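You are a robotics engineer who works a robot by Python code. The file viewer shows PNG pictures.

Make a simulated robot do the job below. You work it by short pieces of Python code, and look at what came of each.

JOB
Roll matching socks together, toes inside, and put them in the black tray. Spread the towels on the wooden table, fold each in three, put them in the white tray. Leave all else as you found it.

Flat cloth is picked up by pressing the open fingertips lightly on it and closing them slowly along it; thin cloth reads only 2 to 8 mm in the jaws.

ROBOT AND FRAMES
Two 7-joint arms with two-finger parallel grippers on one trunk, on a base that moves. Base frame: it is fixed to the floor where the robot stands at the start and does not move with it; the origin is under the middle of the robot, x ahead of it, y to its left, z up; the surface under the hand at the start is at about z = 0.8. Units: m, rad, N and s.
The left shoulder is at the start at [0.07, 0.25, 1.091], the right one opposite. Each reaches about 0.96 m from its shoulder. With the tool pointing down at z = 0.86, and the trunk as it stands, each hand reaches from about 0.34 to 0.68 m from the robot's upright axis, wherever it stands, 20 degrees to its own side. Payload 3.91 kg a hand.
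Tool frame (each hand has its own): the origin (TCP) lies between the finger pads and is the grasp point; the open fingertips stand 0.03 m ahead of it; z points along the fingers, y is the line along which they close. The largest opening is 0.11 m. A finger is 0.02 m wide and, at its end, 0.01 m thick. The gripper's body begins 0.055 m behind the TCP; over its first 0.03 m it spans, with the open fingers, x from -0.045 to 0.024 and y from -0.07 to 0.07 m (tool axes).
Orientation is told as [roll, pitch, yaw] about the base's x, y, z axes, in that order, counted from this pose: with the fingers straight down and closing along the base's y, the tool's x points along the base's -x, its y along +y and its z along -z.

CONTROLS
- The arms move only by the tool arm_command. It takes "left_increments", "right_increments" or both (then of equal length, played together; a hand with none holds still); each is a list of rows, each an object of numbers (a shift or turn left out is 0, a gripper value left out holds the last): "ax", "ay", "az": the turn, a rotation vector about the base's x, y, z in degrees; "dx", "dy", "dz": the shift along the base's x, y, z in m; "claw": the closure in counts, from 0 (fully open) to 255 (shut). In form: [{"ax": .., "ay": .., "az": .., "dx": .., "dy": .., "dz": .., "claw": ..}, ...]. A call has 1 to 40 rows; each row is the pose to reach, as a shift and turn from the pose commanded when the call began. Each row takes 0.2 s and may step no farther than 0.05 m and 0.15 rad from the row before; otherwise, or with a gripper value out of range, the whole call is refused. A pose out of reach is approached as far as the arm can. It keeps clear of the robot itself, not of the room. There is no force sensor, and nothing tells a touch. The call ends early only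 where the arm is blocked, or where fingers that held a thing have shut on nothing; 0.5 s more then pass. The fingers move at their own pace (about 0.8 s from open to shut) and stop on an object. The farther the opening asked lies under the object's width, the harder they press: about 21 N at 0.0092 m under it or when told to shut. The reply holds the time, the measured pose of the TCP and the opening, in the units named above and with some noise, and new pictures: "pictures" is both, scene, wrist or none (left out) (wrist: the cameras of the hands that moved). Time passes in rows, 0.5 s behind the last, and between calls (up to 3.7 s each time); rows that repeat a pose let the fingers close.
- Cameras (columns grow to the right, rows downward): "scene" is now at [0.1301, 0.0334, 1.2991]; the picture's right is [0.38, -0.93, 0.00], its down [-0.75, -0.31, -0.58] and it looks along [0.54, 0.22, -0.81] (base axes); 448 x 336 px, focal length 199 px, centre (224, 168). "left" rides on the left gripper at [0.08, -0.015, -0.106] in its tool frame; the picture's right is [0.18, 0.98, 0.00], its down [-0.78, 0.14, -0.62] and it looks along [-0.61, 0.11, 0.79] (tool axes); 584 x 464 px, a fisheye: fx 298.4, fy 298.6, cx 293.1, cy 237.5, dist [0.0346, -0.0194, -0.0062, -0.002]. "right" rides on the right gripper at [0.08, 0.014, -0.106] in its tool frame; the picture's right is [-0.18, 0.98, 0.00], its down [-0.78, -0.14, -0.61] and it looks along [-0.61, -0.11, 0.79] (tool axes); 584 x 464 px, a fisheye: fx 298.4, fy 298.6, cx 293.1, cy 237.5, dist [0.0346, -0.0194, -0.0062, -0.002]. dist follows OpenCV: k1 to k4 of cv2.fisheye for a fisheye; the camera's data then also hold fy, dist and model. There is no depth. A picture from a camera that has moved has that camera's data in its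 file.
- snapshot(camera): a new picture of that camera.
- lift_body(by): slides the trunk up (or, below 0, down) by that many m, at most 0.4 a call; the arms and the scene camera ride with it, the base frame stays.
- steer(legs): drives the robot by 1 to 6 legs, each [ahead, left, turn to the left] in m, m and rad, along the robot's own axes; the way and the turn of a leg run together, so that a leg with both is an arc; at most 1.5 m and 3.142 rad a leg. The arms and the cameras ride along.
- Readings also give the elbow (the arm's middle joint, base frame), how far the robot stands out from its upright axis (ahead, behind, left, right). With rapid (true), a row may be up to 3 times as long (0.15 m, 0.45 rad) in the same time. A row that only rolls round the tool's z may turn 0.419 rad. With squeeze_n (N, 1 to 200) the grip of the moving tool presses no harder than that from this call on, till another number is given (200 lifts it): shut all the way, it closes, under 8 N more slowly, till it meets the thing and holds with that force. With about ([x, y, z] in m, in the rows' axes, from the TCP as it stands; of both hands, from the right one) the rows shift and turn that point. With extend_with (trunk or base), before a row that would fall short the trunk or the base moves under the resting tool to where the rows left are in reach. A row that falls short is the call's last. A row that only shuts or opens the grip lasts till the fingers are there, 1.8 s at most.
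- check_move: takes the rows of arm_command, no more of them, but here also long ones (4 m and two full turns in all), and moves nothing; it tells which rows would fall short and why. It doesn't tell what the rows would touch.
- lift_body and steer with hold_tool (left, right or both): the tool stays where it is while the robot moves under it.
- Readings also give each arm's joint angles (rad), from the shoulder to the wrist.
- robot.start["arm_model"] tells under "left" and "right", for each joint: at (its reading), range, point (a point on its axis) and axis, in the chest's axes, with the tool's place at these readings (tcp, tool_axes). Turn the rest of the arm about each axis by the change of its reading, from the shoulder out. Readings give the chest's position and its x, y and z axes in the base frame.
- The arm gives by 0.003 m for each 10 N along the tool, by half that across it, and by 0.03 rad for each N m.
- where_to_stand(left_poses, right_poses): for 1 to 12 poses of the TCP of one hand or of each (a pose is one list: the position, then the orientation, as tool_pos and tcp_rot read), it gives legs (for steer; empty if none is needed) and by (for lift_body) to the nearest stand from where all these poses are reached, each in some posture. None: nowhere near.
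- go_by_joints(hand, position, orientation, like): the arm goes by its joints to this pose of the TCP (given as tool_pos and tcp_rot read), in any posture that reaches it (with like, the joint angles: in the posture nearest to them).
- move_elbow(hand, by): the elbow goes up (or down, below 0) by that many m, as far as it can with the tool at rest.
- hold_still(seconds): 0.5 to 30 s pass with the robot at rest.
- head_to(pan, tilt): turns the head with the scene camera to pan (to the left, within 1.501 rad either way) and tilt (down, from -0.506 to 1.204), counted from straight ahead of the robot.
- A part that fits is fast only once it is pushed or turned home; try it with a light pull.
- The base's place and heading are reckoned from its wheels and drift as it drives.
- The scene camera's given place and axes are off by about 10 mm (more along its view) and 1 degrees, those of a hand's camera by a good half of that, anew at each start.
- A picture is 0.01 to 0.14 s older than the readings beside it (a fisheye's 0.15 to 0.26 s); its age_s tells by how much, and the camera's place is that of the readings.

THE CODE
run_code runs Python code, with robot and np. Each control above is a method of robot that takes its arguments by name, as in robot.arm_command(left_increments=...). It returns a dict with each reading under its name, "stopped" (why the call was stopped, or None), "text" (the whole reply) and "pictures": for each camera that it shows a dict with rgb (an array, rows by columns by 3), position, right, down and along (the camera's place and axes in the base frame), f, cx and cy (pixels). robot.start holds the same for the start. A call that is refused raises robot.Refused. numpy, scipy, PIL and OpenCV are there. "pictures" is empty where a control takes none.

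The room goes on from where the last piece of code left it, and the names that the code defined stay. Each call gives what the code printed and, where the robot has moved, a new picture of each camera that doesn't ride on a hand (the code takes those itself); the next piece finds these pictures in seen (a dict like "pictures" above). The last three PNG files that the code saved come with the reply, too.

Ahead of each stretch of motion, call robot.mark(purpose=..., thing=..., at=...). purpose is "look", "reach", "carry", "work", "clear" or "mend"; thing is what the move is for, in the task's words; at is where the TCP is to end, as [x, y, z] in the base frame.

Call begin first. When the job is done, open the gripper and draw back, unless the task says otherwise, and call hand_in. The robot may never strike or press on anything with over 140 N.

Request:
begin()

```text
The code runs in /workdir/runs/start0.
time: 0.0
left_tool_pos: [0.4501, 0.5512, 0.9475]
left_tcp_rot: [-0.005, -0.003, 0.007]
left_gripper_width: 0.11
left_joint angles: [0.482, 1.553, -0.337, 1.894, 1.604, -1.705, 0.339]
left_elbow: [0.0931, 0.6499, 1.0879]
right_tool_pos: [0.5295, 0.0675, 0.9661]
right_tcp_rot: [-0.005, 0.009, 0.003]
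right_gripper_width: 0.11
right_joint angles: [1.621, 0.166, -1.457, 1.621, 1.634, -1.693, 1.459]
right_elbow: [0.4668, -0.2969, 1.1129]
trunk travel left (down, up): [-0.526, 0.414]
robot x, y, heading: [0.0004, -0.001, 0.001]
stands out: [0.58, 0.29, 0.72, 0.36]
chest position: [0.0039, 0.0022, 1.0901]
chest axes: [[1.0, 0.0, -0.0034], [0.0, 1.0, -0.0021], [0.0034, 0.0021, 1.0]]
head pan, tilt: [0.386, 0.948]
at 0 s; pictures: scene
```

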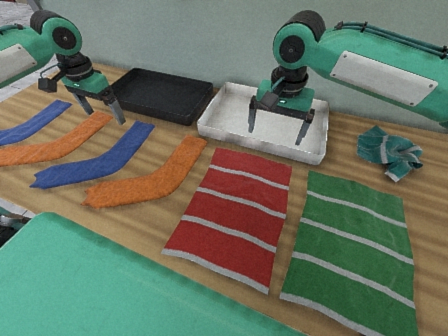

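```python
import json, cv2
from PIL import Image
print(robot.start.keys())
for k,v in robot.start.items():
    if k not in('pictures','text'): print(k, v)
print([m for m in dir(robot) if not m.startswith('_')])
def save(p,name,scale=1):
    im=Image.fromarray(p['rgb'])
    if scale!=1: im=im.resize((int(im.width*scale),int(im.height*scale)),Image.LANCZOS)
    im.save(name)
pics={}
for c in ['scene','left','right']:
    r=robot.snapshot(camera=c)
    p=r['pictures'][c]; pics[c]=p
    print(c,{k:v for k,v in p.items() if k!='rgb'})
    save(p,c+'0.png',3 if c=='scene' else 2)
```

```text
dict_keys(['stopped', 'text', 'time', 'left_tool_pos', 'left_tcp_rot', 'left_gripper_width', 'left_joint angles', 'left_elbow', 'right_tool_pos', 'right_tcp_rot', 'right_gripper_width', 'right_joint angles', 'right_elbow', 'trunk travel left (down, up)', 'robot x, y, heading', 'stands out', 'chest position', 'chest axes', 'head pan, tilt', 'pictures', 'arm_model'])
stopped None
time 0.0
left_tool_pos [0.4501, 0.5512, 0.9475]
left_tcp_rot [-0.005, -0.003, 0.007]
left_gripper_width 0.11
left_joint angles [0.482, 1.553, -0.337, 1.894, 1.604, -1.705, 0.339]
left_elbow [0.0931, 0.6499, 1.0879]
right_tool_pos [0.5295, 0.0675, 0.9661]
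right_tcp_rot [-0.005, 0.009, 0.003]
right_gripper_width 0.11
right_joint angles [1.621, 0.166, -1.457, 1.621, 1.634, -1.693, 1.459]
right_elbow [0.4668, -0.2969, 1.1129]
trunk travel left (down, up) [-0.526, 0.414]
robot x, y, heading [0.0004, -0.001, 0.001]
stands out [0.58, 0.29, 0.72, 0.36]
chest position [0.0039, 0.0022, 1.0901]
chest axes [[1.0, 0.0, -0.0034], [0.0, 1.0, -0.0021], [0.0034, 0.0021, 1.0]]
head pan, tilt [0.386, 0.948]
arm_model {'left': {'at': [0.48136, 1.55422, -0.33685, 1.89316, 1.60343, -1.70554, 0.33877], 'range': [[-1.15192, 2.96706], [-0.40143, 2.56563], [-2.56563, 2.56563], [0.03491, 2.51327], [-2.86234, 2.86234], [-2.00713, 2.00713], [-3.00197, 3.00197]], 'point': [[0.0663, 0.1722, 0.0009], [0.0663, 0.2478, 0.0011], [0.0673, 0.3677, -0.0005], [0.0892, 0.6476, -0.0011], [0.2064, 0.6284, 0.0167], [0.4418, 0.5473, 0.0528], [0.4424, 0.5472, -0.0022]], 'axis': [[0.0, -1.0, -0.0021], [0.8848, -0.001, 0.466], [-0.0078, -0.9999, 0.0127], [0.1473, -0.0137, -0.989], [-0.9357, 0.3223, -0.1438], [-0.3253, -0.9456, -0.0023], [-0.0098, 0.0009, 1.0]], 'slides': [False, False, False, False, False, False, False], 'tcp': [0.4437, 0.5471, -0.1371], 'tool_axes': [[-0.9999, -0.0074, -0.0098], [-0.0074, 1.0, -0.001], [0.0098, -0.0009, -1.0]]}, 'right': {'at': [1.62211, 0.16668, -1.45735, 1.62106, 1.63363, -1.69314, 1.4584], 'range': [[-1.15192, 2.96706], [-0.40143, 2.56563], [-2.56563, 2.56563], [0.03491, 2.51327], [-2.86234, 2.86234], [-2.00713, 2.00713], [-3.00197, 3.00197]], 'point': [[0.0663, -0.1766, 0.0002], [0.0663, -0.2522, 0.0], [0.1845, -0.2722, 0.0065], [0.4634, -0.299, 0.0239], [0.4961, -0.1845, 0.0395], [0.5234, 0.0637, 0.0699], [0.5233, 0.0637, 0.0149]], 'axis': [[0.0, -1.0, -0.0021], [0.0546, 0.0021, -0.9985], [0.9847, -0.166, 0.0535], [-0.073, -0.1136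, 0.9908], [0.1086, 0.9867, 0.1212], [0.994, -0.1091, -0.0026], [-0.0027, -0.0005, -1.0]], 'slides': [False, False, False, False, False, False, False], 'tcp': [0.5229, 0.0636, -0.1201], 'tool_axes': [[-1.0, -0.003, 0.0027], [-0.003, 1.0, -0.0005], [-0.0027, -0.0005, -1.0]]}}
['Refused', 'start']
scene {'position': array([0.1301, 0.0334, 1.2991]), 'right': array([ 3.761e-01, -9.266e-01,  6.000e-04]), 'down': array([-0.7541, -0.3065, -0.5809]), 'along': array([ 0.5385,  0.218 , -0.814 ]), 'f': 199.0, 'cx': 224.0, 'cy': 168.0, 'age_s': 0.038}
left {'position': array([0.3696, 0.5364, 1.0542]), 'right': array([-0.1855,  0.9826, -0.0051]), 'down': array([0.7734, 0.1492, 0.616 ]), 'along': array([ 0.606 ,  0.1103, -0.7877]), 'f': 298.4, 'cx': 293.1, 'cy': 237.5, 'fy': 298.6, 'dist': array([ 0.0346, -0.0194, -0.0062, -0.002 ]), 'model': 'fisheye', 'age_s': 0.199}
right {'position': array([0.4517, 0.0818, 1.0731]), 'right': array([ 0.1753,  0.9845, -0.0062]), 'down': array([ 0.7825, -0.1355,  0.6077]), 'along': array([ 0.5975, -0.1114, -0.7941]), 'f': 298.4, 'cx': 293.1, 'cy': 237.5, 'fy': 298.6, 'dist': array([ 0.0346, -0.0194, -0.0062, -0.002 ]), 'model': 'fisheye', 'age_s': 0.216}
at 0 s; pictures: scene0.png, left0.png, right0.png
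```

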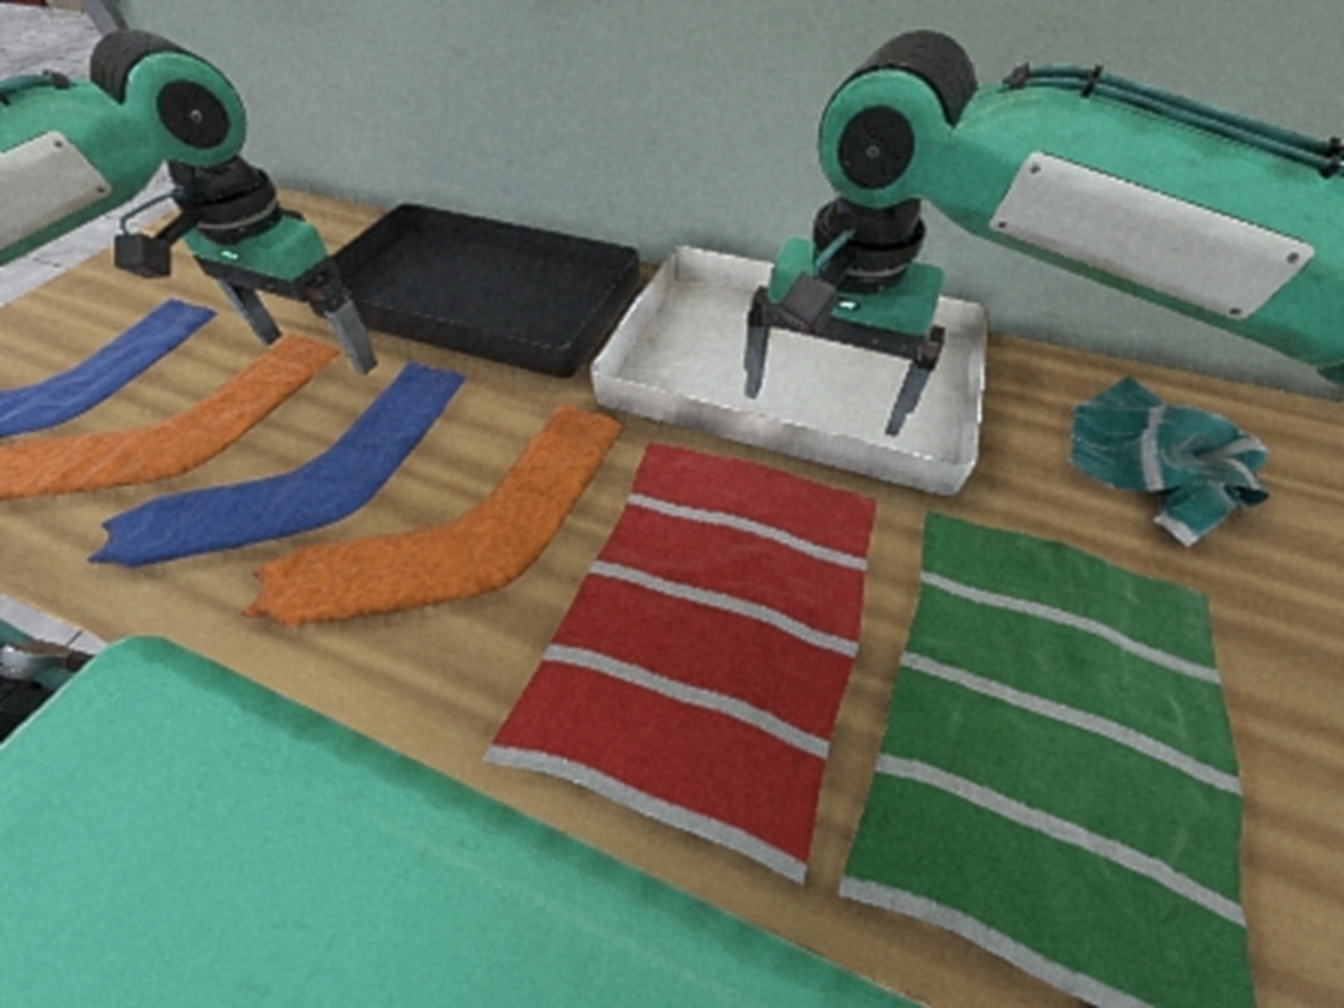

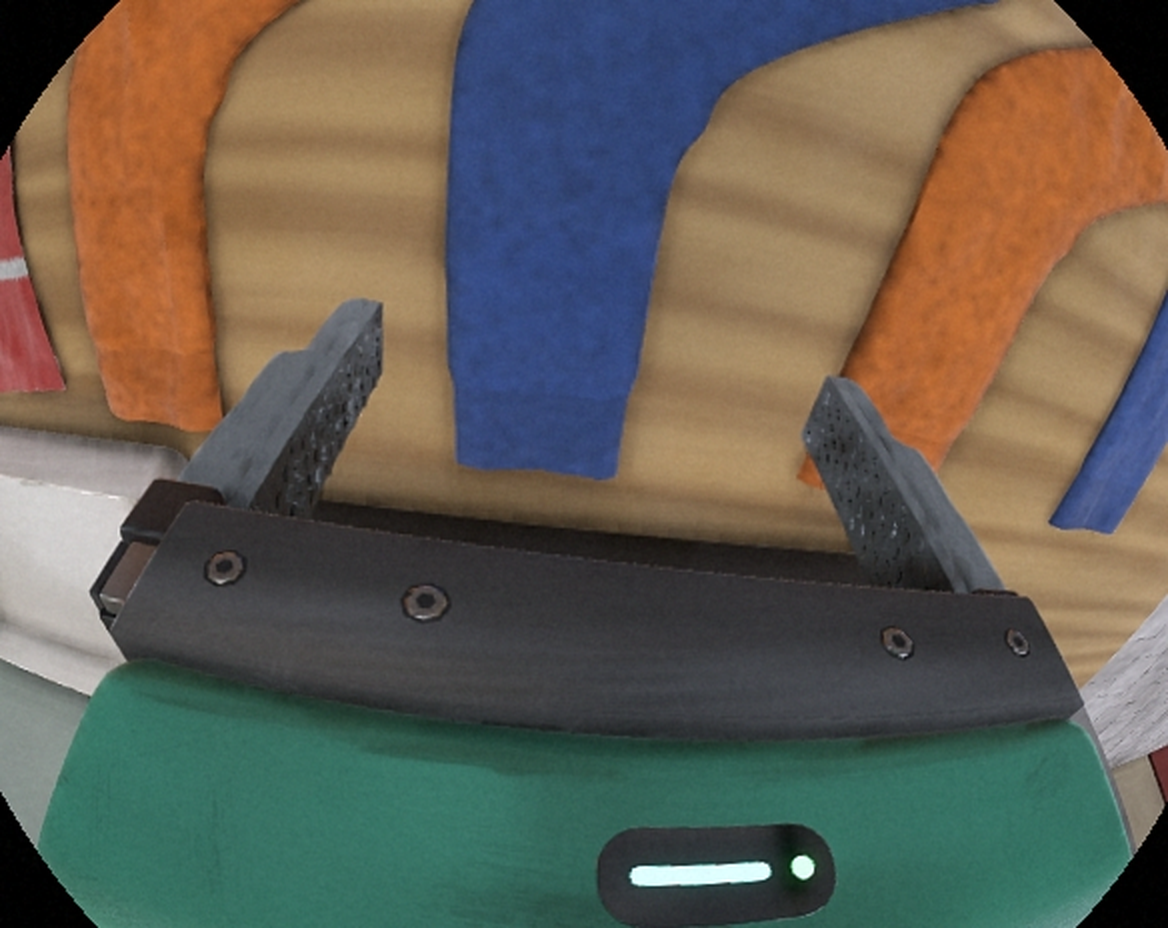

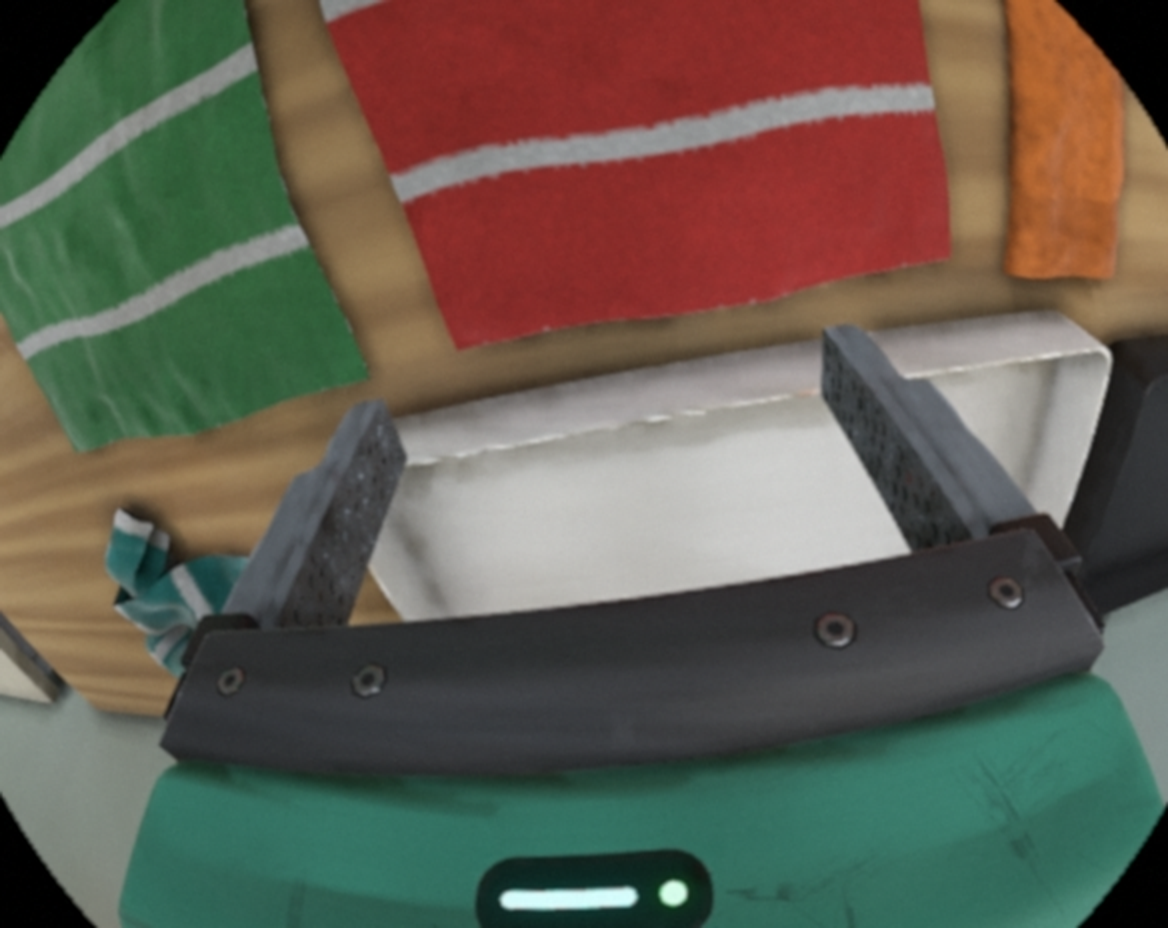

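```python
def project(p,P):
    P=np.asarray(P,float); d=P-p['position']
    x=d@p['right']; y=d@p['down']; z=d@p['along']
    if p.get('model')=='fisheye':
        r=np.hypot(x,y); th=np.arctan2(r,z); k=p['dist']
        td=th*(1+k[0]*th**2+k[1]*th**4+k[2]*th**6+k[3]*th**8)
        s=td/np.maximum(r,1e-9)
        u=p['cx']+p['f']*x*s; v=p['cy']+p['fy']*y*s
        bad=th>1.15
    else:
        u=p['cx']+p['f']*x/z; v=p['cy']+p['f']*y/z; bad=z<=0.01
    u=np.where(bad,-1000,u); v=np.where(bad,-1000,v)
    return np.stack([u,v],-1)
def ray(p,u,v):
    if p.get('model')=='fisheye':
        x=(u-p['cx'])/p['f']; y=(v-p['cy'])/p['fy']; td=np.hypot(x,y); k=p['dist']; th=td
        for _ in range(30):
            th=td/(1+k[0]*th**2+k[1]*th**4+k[2]*th**6+k[3]*th**8)
        s=np.sin(th)/max(td,1e-9); d=p['right']*x*s+p['down']*y*s+p['along']*np.cos(th)
    else:
        d=p['right']*(u-p['cx'])/p['f']+p['down']*(v-p['cy'])/p['f']+p['along']
    return d/np.linalg.norm(d)
def hit(p,u,v,z=0.8):
    d=ray(p,u,v); t=(z-p['position'][2])/d[2]; return p['position']+t*d
def tri(obs):
    A=np.zeros((3,3));b=np.zeros(3)
    for p,u,v in obs:
        d=ray(p,u,v); M=np.eye(3)-np.outer(d,d); A+=M; b+=M@p['position']
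    X=np.linalg.solve(A,b)
    return X,[float(np.linalg.norm(np.cross(X-p['position'],ray(p,u,v)))) for p,u,v in obs]
def ortho(p,x0=0.1,x1=0.9,y0=-0.7,y1=1.1,z=0.8,res=0.001,grid=0.1,name=None):
    xs=np.arange(x1,x0,-res); ys=np.arange(y1,y0,-res)
    X,Y=np.meshgrid(xs,ys,indexing='ij')
    uv=project(p,np.stack([X,Y,np.full_like(X,z)],-1)).astype(np.float32)
    im=cv2.remap(p['rgb'],uv[...,0],uv[...,1],cv2.INTER_CUBIC)
    if grid:
        ov=im.copy()
        for x in np.arange(np.ceil(x0/grid-1e-6)*grid,x1,grid):
            r=int(round((x1-x)/res)); cv2.line(ov,(0,r),(im.shape[1],r),(255,255,0),1)
        for y in np.arange(np.ceil(y0/grid-1e-6)*grid,y1,grid):
            c=int(round((y1-y)/res)); cv2.line(ov,(c,0),(c,im.shape[0]),(255,255,0),1)
        im=cv2.addWeighted(im,0.7,ov,0.3,0)
        for x in np.arange(np.ceil(x0/grid-1e-6)*grid,x1,grid):
            r=int(round((x1-x)/res)); cv2.putText(im,'%.2f'%x,(2,r-2),0,0.45,(255,255,255),1,cv2.LINE_AA)
        for y in np.arange(np.ceil(y0/grid-1e-6)*grid,y1,grid):
            c=int(round((y1-y)/res)); cv2.putText(im,'%.2f'%y,(c+2,14),0,0.45,(255,255,255),1,cv2.LINE_AA)
    if name: Image.fromarray(im).save(name)
    return im
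robot.mark(purpose='look',thing='socks, towels and trays',at=[0.45,0.55,0.95])
r=robot.head_to(pan=1.0,tilt=0.85); pics['sL']=r['pictures']['scene']; save(pics['sL'],'sL.png',3)
r=robot.head_to(pan=-0.55,tilt=0.85); pics['sR']=r['pictures']['scene']; save(pics['sR'],'sR.png',3)
a=ortho(pics['sL'],y0=0.3,y1=1.2,res=0.00125);b=ortho(pics['scene'],y0=-0.1,y1=0.3,res=0.00125);c=ortho(pics['sR'],y0=-0.9,y1=-0.1,res=0.00125)
Image.fromarray(np.hstack([a,b,c])).save('top.png')
print(r['text'])
```

```text
time: 3.4
left_tool_pos: [0.4496, 0.5514, 0.9473]
left_tcp_rot: [-0.005, -0.002, 0.007]
left_gripper_width: 0.11
left_joint angles: [0.48, 1.557, -0.337, 1.894, 1.606, -1.703, 0.339]
left_elbow: [0.0921, 0.6499, 1.089]
right_tool_pos: [0.5292, 0.0675, 0.9662]
right_tcp_rot: [-0.005, 0.01, 0.003]
right_gripper_width: 0.11
right_joint angles: [1.621, 0.166, -1.457, 1.621, 1.635, -1.695, 1.459]
right_elbow: [0.4668, -0.2969, 1.1129]
trunk travel left (down, up): [-0.526, 0.414]
robot x, y, heading: [0.0004, -0.001, 0.001]
stands out: [0.58, 0.29, 0.72, 0.36]
chest position: [0.0039, 0.0022, 1.0901]
chest axes: [[1.0, 0.0, -0.0034], [0.0, 1.0, -0.002], [0.0034, 0.002, 1.0]]
head pan, tilt: [-0.548, 0.848]
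at 3 s; pictures: scene, sL.png, sR.png, top.png
```

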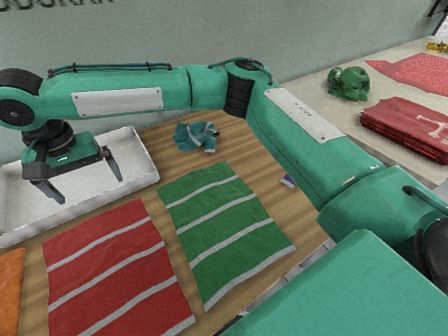

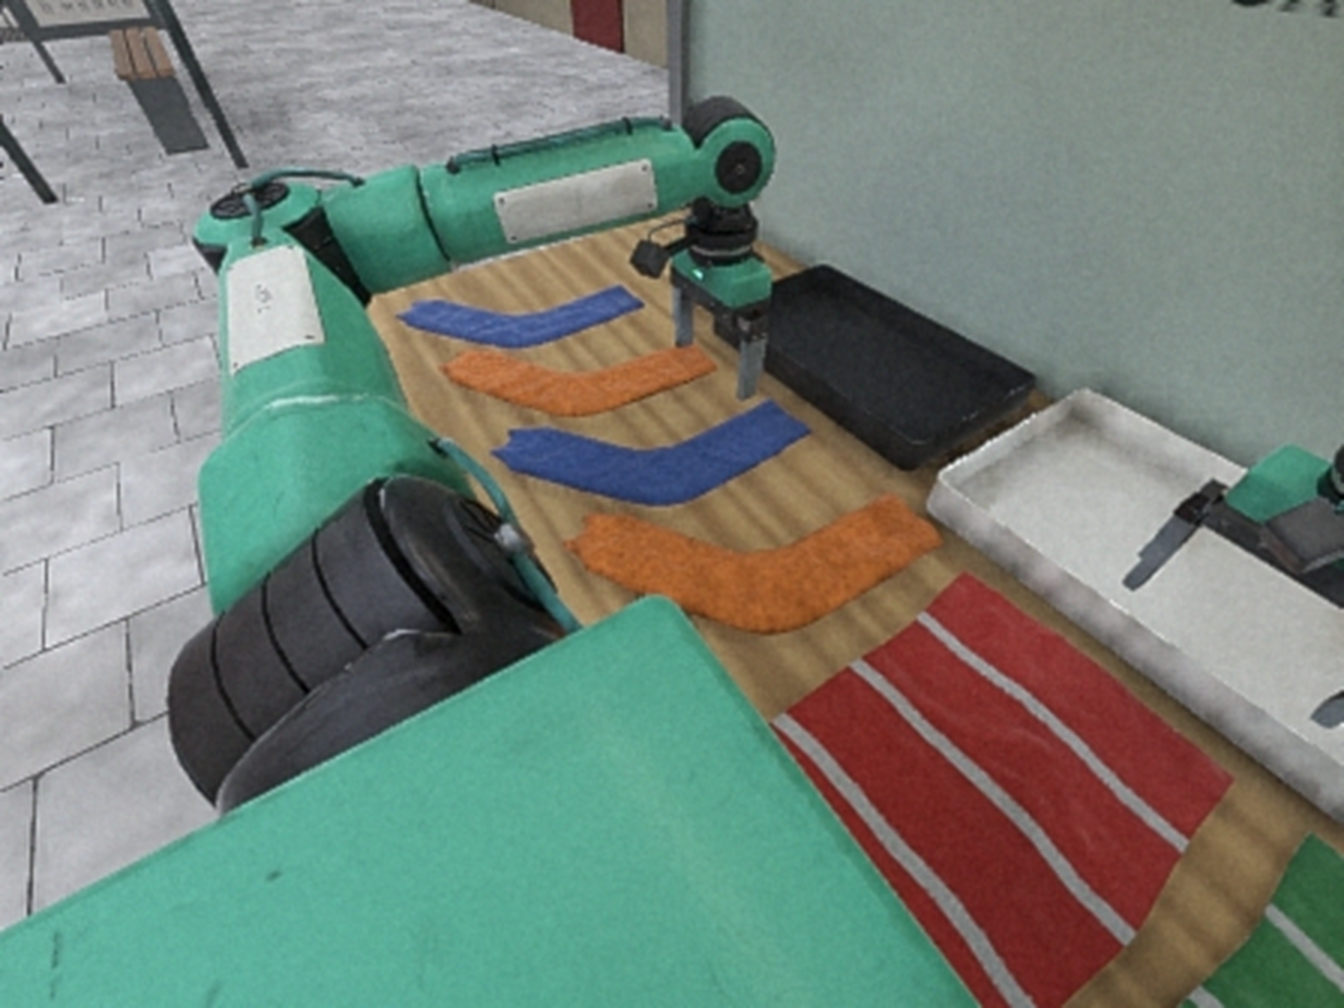

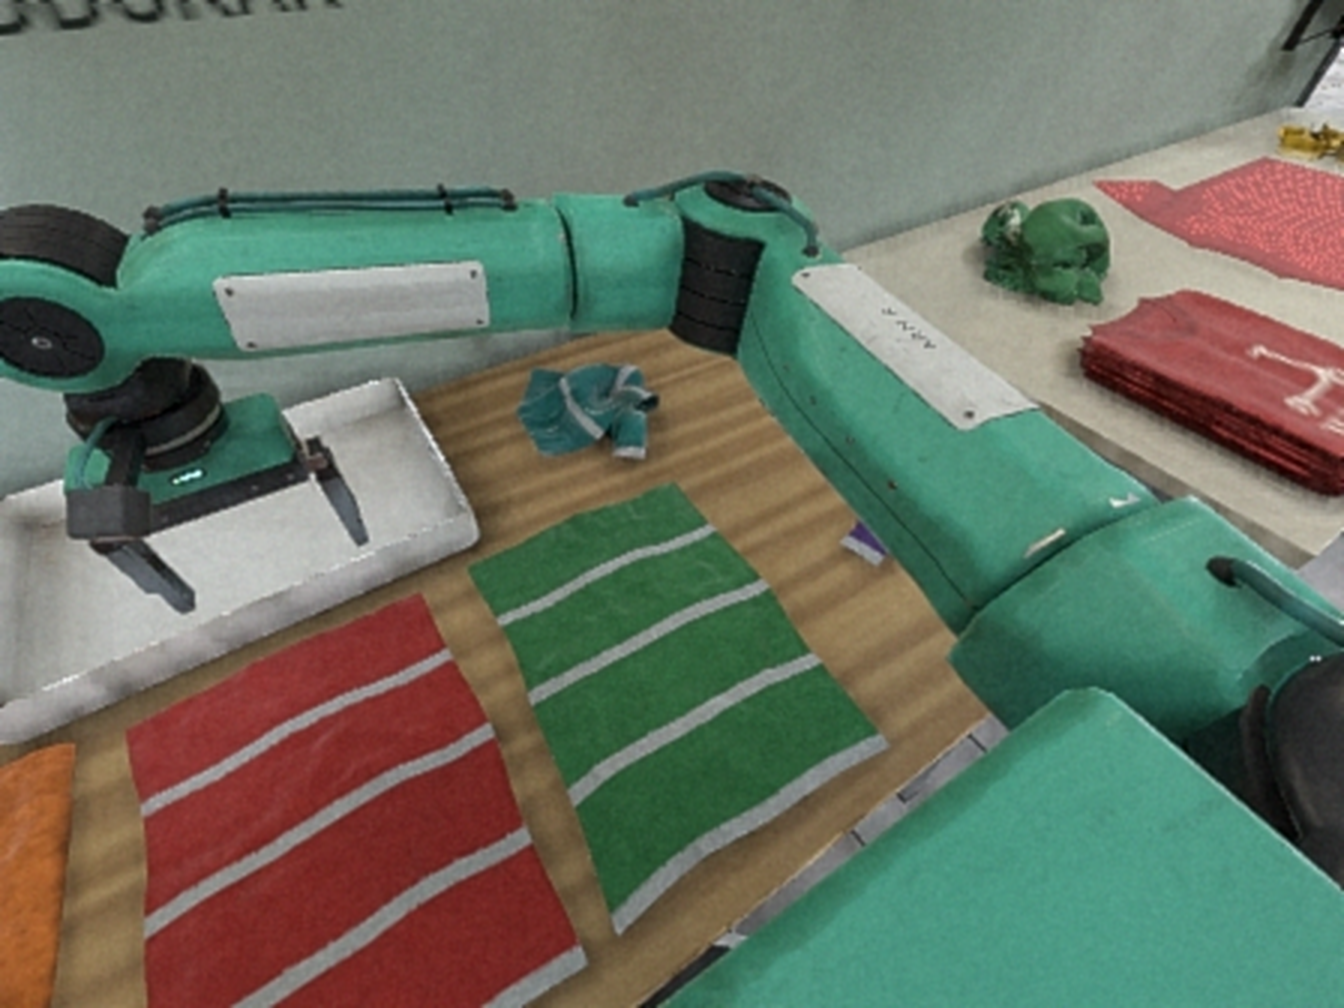

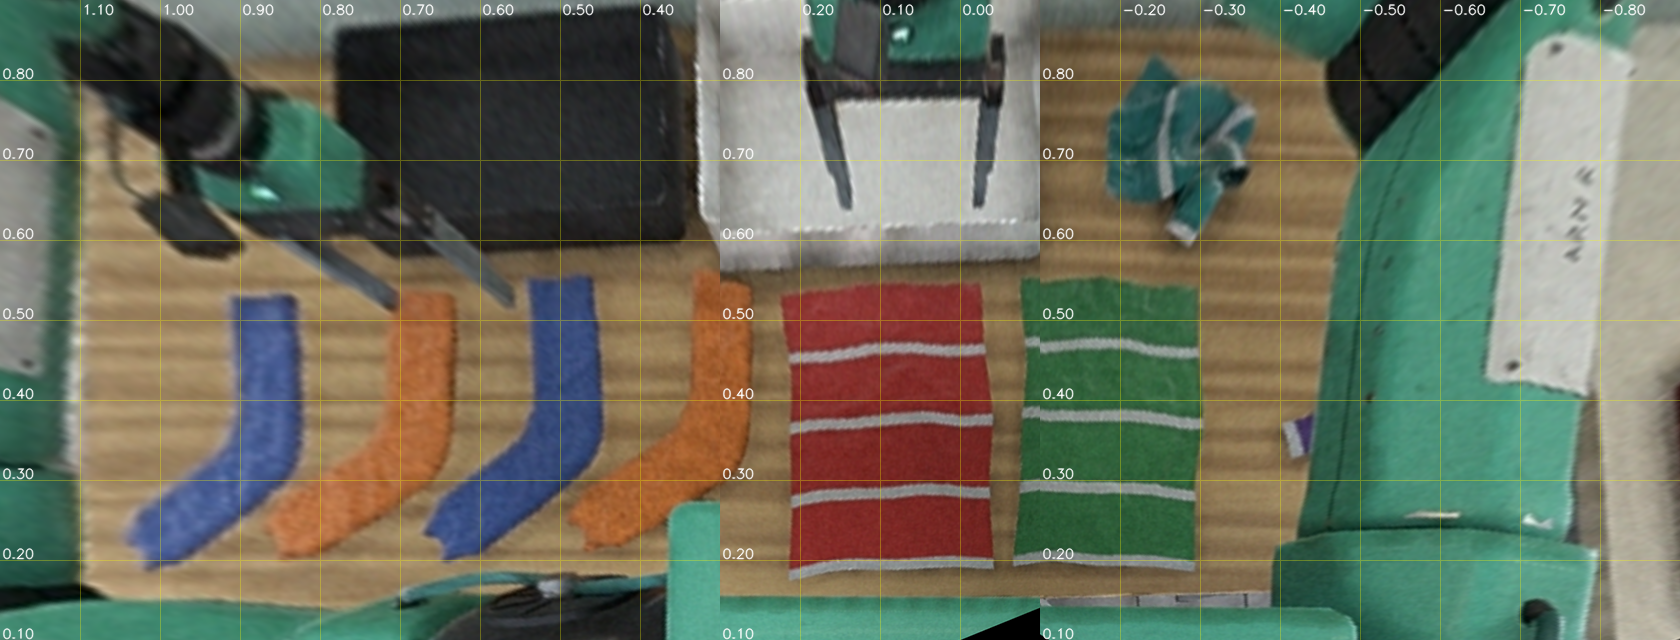

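```python
import time
def o(p,U,V,s): return (p,(U+.5)/s-.5,(V+.5)/s-.5)
L,R_,S=pics['left'],pics['right'],pics['scene']
feat={'red FL':[o(L,66,389,2),o(R_,950,258,2),o(S,649,443,3)],
'red FR':[o(R_,459,349,2),o(S,876,499,3)],
'green FL':[o(R_,368,378,2),o(S,927,512,3)],
'green FR':[o(R_,80,452,2),o(S,1207,594,3)],
'or cuff R':[o(L,110,417,2),o(R_,1008,275,2),o(S,622,421,3)],
'or cuff L':[o(L,222,431,2),o(R_,1113,277,2),o(S,556,405,3)],
'bl cuff R':[o(L,458,463,2),o(S,466,375,3)],
'bl cuff L':[o(L,616,479,2),o(S,410,362,3)],
'bl2 cuff R':[o(L,1050,524,2),o(S,216,312,3)],
'bl2 cuff L':[o(L,1112,533,2),o(S,168,299,3)],
'white rim NL':[o(R_,1108,350,2),o(S,593,368,3)],
}
for k,v in feat.items():
    X,e=tri(v); print(k,X.round(4),np.round(e,4), [hit(*w,0.8)[:2].round(3) for w in v])
    if len(v)==3: print('    hands only',tri(v[:2]))
from scipy.spatial.transform import Rotation as Rot
R0=np.diag([-1.,1,-1])
def rpy2R(r): return Rot.from_euler('xyz',r).as_matrix()@R0
def R2rpy(R): return Rot.from_matrix(R@R0.T).as_euler('xyz')
AM=robot.start['arm_model']
def fk(h,q,full=False):
    m=AM[h]; Rr=np.eye(3); t=np.zeros(3); pts=[];axs=[]
    for i in range(7):
        a=np.array(m['axis'][i]);a=a/np.linalg.norm(a); p=np.array(m['point'][i])
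        pts.append(Rr@p+t); axs.append(Rr@a)
        Ri=Rot.from_rotvec(a*(q[i]-m['at'][i])).as_matrix()
        t=Rr@(p-Ri@p)+t; Rr=Rr@Ri
    P=Rr@np.array(m['tcp'])+t; Ro=Rr@np.array(m['tool_axes']).T
    return (P,Ro,np.array(pts),np.array(axs)) if full else (P,Ro)
for h in ['left','right']:
    print(fk(h,r[h+'_joint angles'],True))
    print(fk(h,np.zeros(7),True))
```

```text
red FL [0.5471 0.2382 0.8001] [0.0097 0.0115 0.0182] [array([0.559, 0.233]), array([0.551, 0.252]), array([0.529, 0.224])]
    hands only (array([0.54899666, 0.24606147, 0.81058195]), [0.0019965955452181366, 0.0019965955452183135])
red FR [ 0.5933 -0.0286  0.7408] [0.0034 0.0034] [array([ 0.566, -0.006]), array([ 0.546, -0.025])]
green FL [ 0.5957 -0.0883  0.7458] [0.0006 0.0006] [array([ 0.572, -0.061]), array([ 0.55 , -0.076])]
green FR [ 0.5811 -0.3542  0.7722] [0.0039 0.0039] [array([ 0.572, -0.319]), array([ 0.553, -0.331])]
or cuff R [0.5596 0.2774 0.8043] [0.0104 0.0092 0.0156] [array([0.576, 0.269]), array([0.562, 0.292]), array([0.548, 0.265])]
    hands only (array([0.56056562, 0.28429459, 0.81302316]), [0.003953997659937669, 0.003953997659937598])
or cuff L [0.5585 0.3625 0.803 ] [0.0098 0.0104 0.0179] [array([0.573, 0.359]), array([0.563, 0.381]), array([0.542, 0.347])]
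    hands only (array([0.56020412, 0.36844873, 0.81295222]), [0.001962886632623807, 0.0019628866326239017])
bl cuff R [0.578  0.4998 0.7751] [0.0091 0.0091] [array([0.57 , 0.502]), array([0.545, 0.473])]
bl cuff L [0.5821 0.5951 0.7621] [0.0091 0.0091] [array([0.565, 0.588]), array([0.539, 0.551])]
bl2 cuff R [0.7633 1.3613 0.491 ] [0.0059 0.0059] [array([0.545, 0.911]), array([0.524, 0.851])]
bl2 cuff L [0.5233 0.9439 0.8124] [0.0159 0.0159] [array([0.543, 1.   ]), array([0.521, 0.934])]
white rim NL [0.5663 0.306  0.8636] [0.0104 0.0104] [array([0.614, 0.391]), array([0.615, 0.336])]
(array([ 0.44332091,  0.54703614, -0.13693663]), array([[-0.99989681, -0.00772217,  0.009877  ],
       [-0.00772862,  0.9999967 , -0.00154558],
       [-0.00987169, -0.00164933, -0.99999845]]), array([[ 6.63000000e-02,  1.72200000e-01,  9.00000000e-04],
       [ 6.63000561e-02,  2.47800000e-01,  1.09999996e-03],
       [ 6.71426129e-02,  3.67704770e-01, -2.06219565e-04],
       [ 8.86797351e-02,  6.47633563e-01, -1.49898858e-04],
       [ 2.05915118e-01,  6.28442241e-01,  1.74250330e-02],
       [ 4.41406293e-01,  5.47358733e-01,  5.29630544e-02],
       [ 4.42010533e-01,  5.47223232e-01, -2.03682313e-03]]), array([[ 0.00000000e+00, -9.99997795e-01, -2.09999537e-03],
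       [ 8.85420529e-01, -9.97458128e-04,  4.64789728e-01],
       [-6.48781383e-03, -9.99926428e-01,  1.02491904e-02],
       [ 1.45824788e-01, -1.10752846e-02, -9.89248437e-01],
       [-9.36020897e-01,  3.22219964e-01, -1.41559797e-01],
       [-3.25215063e-01, -9.45638528e-01, -1.71368897e-03],
       [-9.87652533e-03,  1.54550913e-03,  9.99950032e-01]]))
(array([ 0.06945105,  0.24965479, -0.95875752]), array([[-9.99969744e-01, -7.68242311e-06,  3.35739743e-03],
       [ 8.08495223e-06,  1.00002589e+00,  2.02093320e-03],
       [-3.36478241e-03,  1.99339851e-03, -1.00004075e+00]]), array([[ 0.0663    ,  0.1722    ,  0.0009    ],
       [ 0.06631909,  0.24780001,  0.00109531],
       [ 0.0667459 ,  0.24793504, -0.1188187 ],
       [ 0.08762924,  0.24849769, -0.39879646],
       [ 0.06799548,  0.24880774, -0.51726899],
       [ 0.06876123,  0.24927735, -0.76884954],
       [ 0.06902   ,  0.2493606 , -0.82385223]]), array([[ 0.00000000e+00, -9.99997795e-01, -2.09999537e-03],
       [ 9.99994225e-01, -2.85360524e-05,  3.39826304e-03],
       [-3.38165266e-03, -1.94631645e-03,  9.99992388e-01],
       [-3.02269495e-05, -9.99998085e-01, -1.95703969e-03],
       [-3.34834897e-03, -1.93100880e-03,  9.99992530e-01],
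       [ 2.94367573e-05, -9.99998032e-01, -1.98384927e-03],
       [-3.35723486e-03, -2.02083534e-03,  9.99992323e-01]]))
(array([ 0.52227777,  0.06363032, -0.12047935]), array([[-0.99998887, -0.00321681, -0.00531037],
       [-0.00320813,  0.99999768, -0.00189152],
       [ 0.00531495, -0.00188256, -0.99998788]]), array([[ 6.63000000e-02, -1.76600000e-01,  2.00000000e-04],
       [ 6.62999542e-02, -2.52200000e-01,  2.54057874e-11],
       [ 1.84520687e-01, -2.72119223e-01,  6.36968915e-03],
       [ 4.63457499e-01, -2.98729327e-01,  2.34684377e-02],
       [ 4.96100662e-01, -1.84213275e-01,  3.90696467e-02],
       [ 5.23273761e-01,  6.39946773e-02,  6.95183751e-02],
       [ 5.23030168e-01,  6.39181828e-02,  1.45188768e-02]]), array([[ 0.        , -0.9999978 , -0.0021    ],
       [ 0.05349195,  0.00210014, -0.99856607],
       [ 0.98484581, -0.16532276,  0.05241301],
       [-0.07188235, -0.11396042,  0.9908814 ],
       [ 0.10809309,  0.98670177,  0.12138988],
       [ 0.99410552, -0.1082994 , -0.00504503],
       [-0.00531035, -0.00189152, -0.99998411]]))
(array([ 0.06957838, -0.25031976, -0.95996974]), array([[-1.00000202e+00, -7.64343256e-05,  3.49864236e-03],
       [-7.06220098e-05,  1.00000253e+00,  2.05454072e-03],
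       [-3.50031012e-03,  2.04618763e-03, -9.99995539e-01]]), array([[ 6.63000000e-02, -1.76600000e-01,  2.00000000e-04],
       [ 6.62588144e-02, -2.52200091e-01,  4.33550561e-05],
       [ 6.67351885e-02, -2.52016806e-01, -1.20011755e-01],
       [ 8.77461250e-02, -2.51348908e-01, -3.99948006e-01],
       [ 6.81372965e-02, -2.51163406e-01, -5.18431589e-01],
       [ 6.89165964e-02, -2.50632519e-01, -7.69970454e-01],
       [ 6.91416552e-02, -2.50564725e-01, -8.24970043e-01]]), array([[ 0.00000000e+00, -9.99997795e-01, -2.09999537e-03],
       [-9.99994509e-01,  1.01090093e-05, -3.31380484e-03],
       [ 3.31754875e-03,  2.12669198e-03, -9.99992235e-01],
       [ 1.09887288e-04, -9.99997771e-01, -2.10863880e-03],
       [ 3.44194624e-03,  2.04096397e-03, -9.99991994e-01],
       [ 1.53440698e-04, -9.99997938e-01, -2.02475788e-03],
       [ 3.49862917e-03,  2.05453297e-03, -9.99991769e-01]]))
at 3 s; pictures: none, as the robot has not moved
```

```python
st0=robot.start
def tips(st,h,w=None):
    P=np.array(st[h+'_tool_pos']);Rm=rpy2R(st[h+'_tcp_rot']); w=st[h+'_gripper_width'] if w is None else w
    return {(sx,sy,k):P+Rm@np.array([sx*0.01,sy*(w/2+k*0.01),0.03]) for sx in(1,-1) for sy in(1,-1) for k in(0,1)}
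def crop_mark(p,center,half,scale,pts):
    u,v=int(center[0]),int(center[1])
    M=np.array([[scale,0,-(u-half)*scale+(scale-1)/2],[0,scale,-(v-half)*scale+(scale-1)/2]],float)
    im=cv2.warpAffine(p['rgb'],M,(2*half*scale,2*half*scale),flags=cv2.INTER_CUBIC)
    for q in pts:
        uv=project(p,q); x=M@np.array([uv[0],uv[1],1]); cv2.circle(im,(int(x[0]),int(x[1])),2,(255,0,255),-1)
    cv2.putText(im,'%d,%d'%(u-half,v-half),(2,14),0,0.5,(255,255,0),1)
    return im
rows=[]
for p,hs,half,sc in[(S,['left','right'],16,12),(None,['left','right'],32,6)]:
    row=[]
    for h in hs:
        pp=p if p is not None else pics[h]
        T=tips(st0,h)
        for sy in(1,-1):
            pts=[v for k,v in T.items() if k[1]==sy]
            row.append(crop_mark(pp,project(pp,np.mean(pts,0)),half,sc,pts))
    rows.append(np.hstack(row))
Image.fromarray(np.vstack(rows)).save('tips.png')
```

```text
at 3 s; pictures: tips.png
```

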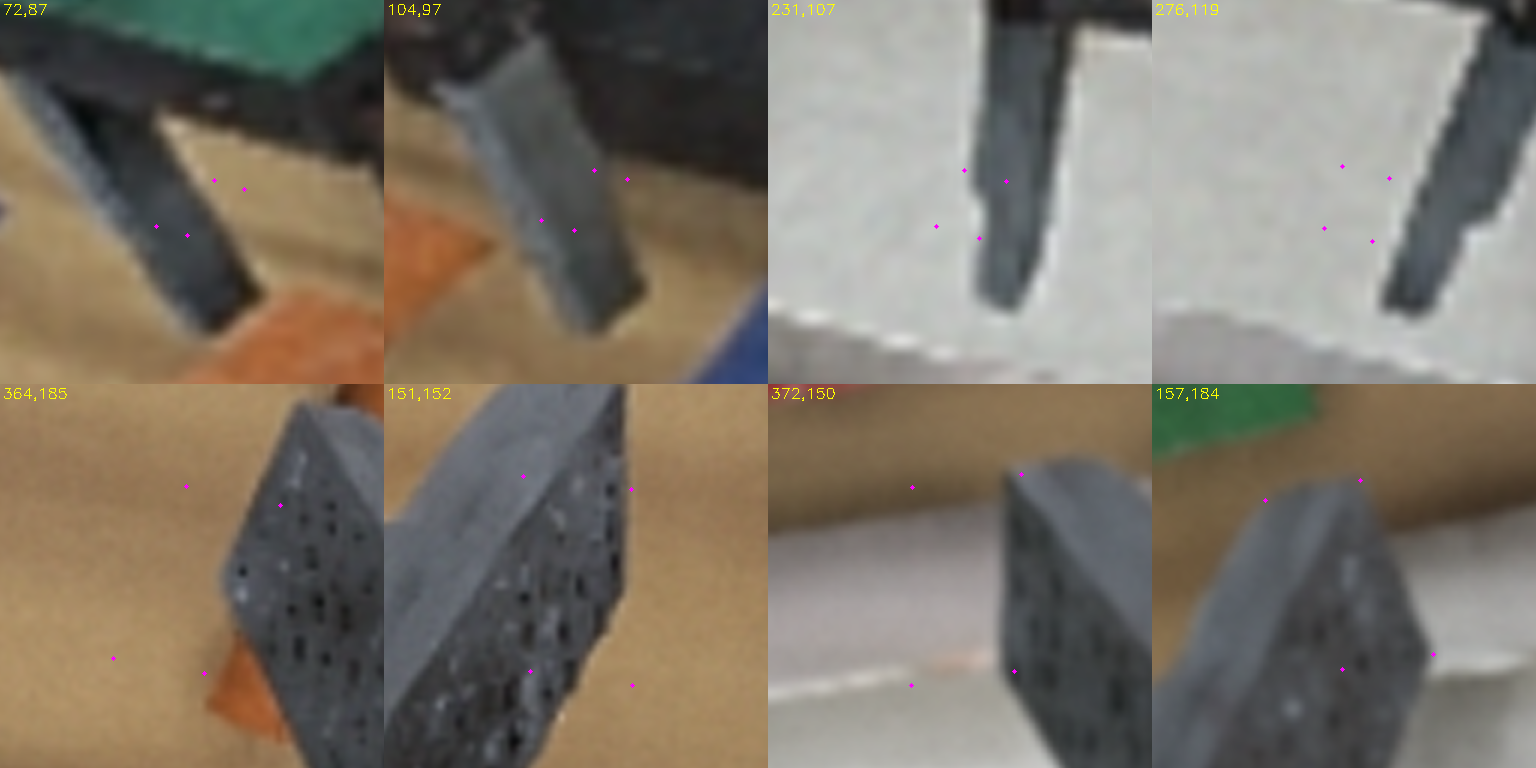

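```python
from scipy.optimize import least_squares
CAL={'scene':np.zeros(6),'left':np.zeros(6),'right':np.zeros(6)}
def corr(p,c):
    B=np.stack([p['right'],p['down'],p['along']],1); U,_,Vt=np.linalg.svd(B); B=U@Vt
    B2=B@Rot.from_rotvec(c[3:6]).as_matrix()
    q=dict(p); q['position']=p['position']+B@c[:3]; q['right'],q['down'],q['along']=B2.T; return q
def tp(u0,v0,X,Y,s): return (u0+(X-(s-1)/2)/s, v0+(Y-(s-1)/2)/s)
tipobs=[('scene','left',(1,1,0),tp(72,87,212,338,12)),('scene','left',(-1,1,0),tp(72,87,265,296,12)),
('scene','left',(1,-1,1),tp(104,97,214,338,12)),('scene','left',(-1,-1,1),tp(104,97,264,293,12)),
('scene','right',(1,1,1),tp(231,107,207,298,12)),('scene','right',(1,1,0),tp(231,107,250,314,12)),
('scene','right',(1,-1,0),tp(276,119,228,305,12)),('scene','right',(1,-1,1),tp(276,119,276,320,12)),
('left','left',(1,1,0),tp(364,185,303,18,6)),('left','left',(-1,1,0),tp(364,185,221,192,6)),
('left','left',(1,-1,0),tp(151,152,243,-2,6)),('left','left',(-1,-1,0),tp(151,152,242,210,6)),
('right','right',(1,1,0),tp(372,150,235,88,6)),('right','right',(-1,1,0),tp(372,150,234,282,6)),
('right','right',(1,-1,0),tp(157,184,206,93,6)),('right','right',(-1,-1,0),tp(157,184,276,268,6))]
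cam_of={'scene':'scene','sL':'scene','sR':'scene','left':'left','right':'right'}
F={'red FL':[('left',66,389),('right',950,258),('scene',649,443),('sL',963,571),('sR',126,731)],
'red FR':[('right',459,349),('scene',876,499),('sL',1234,777),('sR',423,592)],
'green FL':[('right',368,378),('scene',927,512),('sL',1310,833),('sR',469,569)],
'green FR':[('right',80,452),('scene',1207,594),('sR',673,483)],
'or cuff R':[('left',110,417),('right',1008,275),('scene',622,421),('sL',943,540),('sR',74,744)],
'or cuff L':[('left',222,431),('right',1113,277),('scene',556,405),('sL',892,495)],
'bl cuff R':[('left',458,463),('scene',466,375),('sL',811,429)],
'bl cuff L':[('left',616,479),('scene',410,362),('sL',769,399)],
'bl2 cuff R':[('left',1050,524),('scene',216,312),('sL',645,305)],
'bl2 cuff L':[('left',1112,533),('scene',168,299),('sL',621,285)],
'red s1 R':[('right',396,189),('scene',866,564),('sL',1186,846),('sR',449,653)],
'red s1 L':[('right',932,96),('scene',629,497),('sL',920,617),('sR',142,809),('left',25,268)],
'green s1 L':[('right',304,235),('scene',921,578),('sL',1268,911),('sR',500,622)],
'green s1 R':[('right',20,352),('scene',1219,677),('sR',712,529)],
'green s2 L':[('right',254,57),('scene',902,659),('sR',531,698)],
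'red NR':[('scene',804,883),('sR',585,966)],'green NL':[('scene',840,895),('sR',618,934)]}
names=list(F)
def unpack(x): return {'scene':x[0:6],'left':x[6:12],'right':x[12:18]},{'left':x[18:21],'right':x[21:24]},x[24],x[25],x[26:].reshape(-1,2)
def res(x):
    C,T,dw,zt,XY=unpack(x); out=[]
    PP={}
    for k,c in cam_of.items():
        PP[k]=corr(pics[k],C[c])
        if c in T: PP[k]['position']=PP[k]['position']+T[c]
    for cam,h,key,uv in tipobs:
        X=tips(st0,h,0.11+dw)[key]+T[h]
        out+=list((project(PP[cam],X)-uv)/(0.6 if cam=='scene' else 1.5))
    for n,xy in zip(names,XY):
        for k,U,V in F[n]:
            s=3 if cam_of[k]=='scene' else 2
            out+=list((project(PP[k],[xy[0],xy[1],zt])-[(U+.5)/s-.5,(V+.5)/s-.5])/(0.7 if s==3 else 1.2))
    out+=list(C['scene']/[.01,.01,.015,.017,.017,.017])
    for h in T: out+=list(C[h]/[.006,.006,.009,.01,.01,.01])+list(T[h]/0.0025)
    out+=[dw/0.01]
    return np.array(out)
x0=np.concatenate([np.zeros(25),[0.8],np.array([hit(S,*o(S,*[f for f in F[n] if f[0]=='scene'][0][1:],3)[1:])[:2] for n in names]).ravel()])
sol=least_squares(res,x0,x_scale=0.01,loss='soft_l1')
C,T,dw,zt,XY=unpack(sol.x)
np.set_printoptions(precision=4,suppress=True,linewidth=160)
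print(C,T,dw,zt,np.sqrt(np.mean(sol.fun**2)),np.abs(sol.fun).max())
cov=np.linalg.inv(sol.jac.T@sol.jac); print(np.sqrt(np.diag(cov))[:26])
for n,xy in zip(names,XY): print(n,xy)
CAL.update(C)
ZT=zt
a=ortho(corr(pics['sL'],CAL['scene']),y0=0.3,y1=1.25,res=0.00125,z=zt);b=ortho(corr(pics['scene'],CAL['scene']),y0=-0.1,y1=0.3,res=0.00125,z=zt);c=ortho(corr(pics['sR'],CAL['scene']),y0=-0.7,y1=-0.1,res=0.00125,z=zt)
Image.fromarray(np.hstack([a,b,c])).save('top.png')
```

```text
{'scene': array([-0.0017, -0.0072,  0.0123,  0.0311, -0.0101, -0.0026]), 'left': array([-0.0056,  0.0061,  0.0133, -0.0007,  0.0009,  0.0133]), 'right': array([-0.0039, -0.0001,  0.0093,  0.0015,  0.0001,  0.0057])} {'left': array([-0.0023, -0.0003, -0.0017]), 'right': array([0.0054, 0.0016, 0.0013])} 0.0020819032587942143 0.8031605192760597 0.6484911583917324 2.163402185089621
[0.0016 0.0034 0.002  0.0042 0.0032 0.0025 0.001  0.0013 0.0018 0.0069 0.0054 0.004  0.001  0.0013 0.0019 0.0075 0.0048 0.0038 0.0029 0.0023 0.0024 0.0027
 0.0016 0.0023 0.0013 0.0029]
red FL [0.5576 0.2447]
red FR [ 0.5719 -0.0065]
green FL [ 0.5765 -0.0576]
green FR [ 0.5759 -0.3078]
or cuff R [0.5698 0.2832]
or cuff L [0.5715 0.3661]
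bl cuff R [0.5722 0.5007]
bl cuff L [0.568  0.5825]
bl2 cuff R [0.5545 0.8959]
bl2 cuff L [0.5531 0.983 ]
red s1 R [ 0.489  -0.0124]
red s1 L [0.4775 0.2321]
green s1 L [ 0.4962 -0.064 ]
green s1 R [ 0.491  -0.3089]
green s2 L [ 0.4067 -0.0607]
red NR [ 0.2134 -0.0228]
green NL [ 0.2172 -0.0494]
at 3 s; pictures: top.png
```

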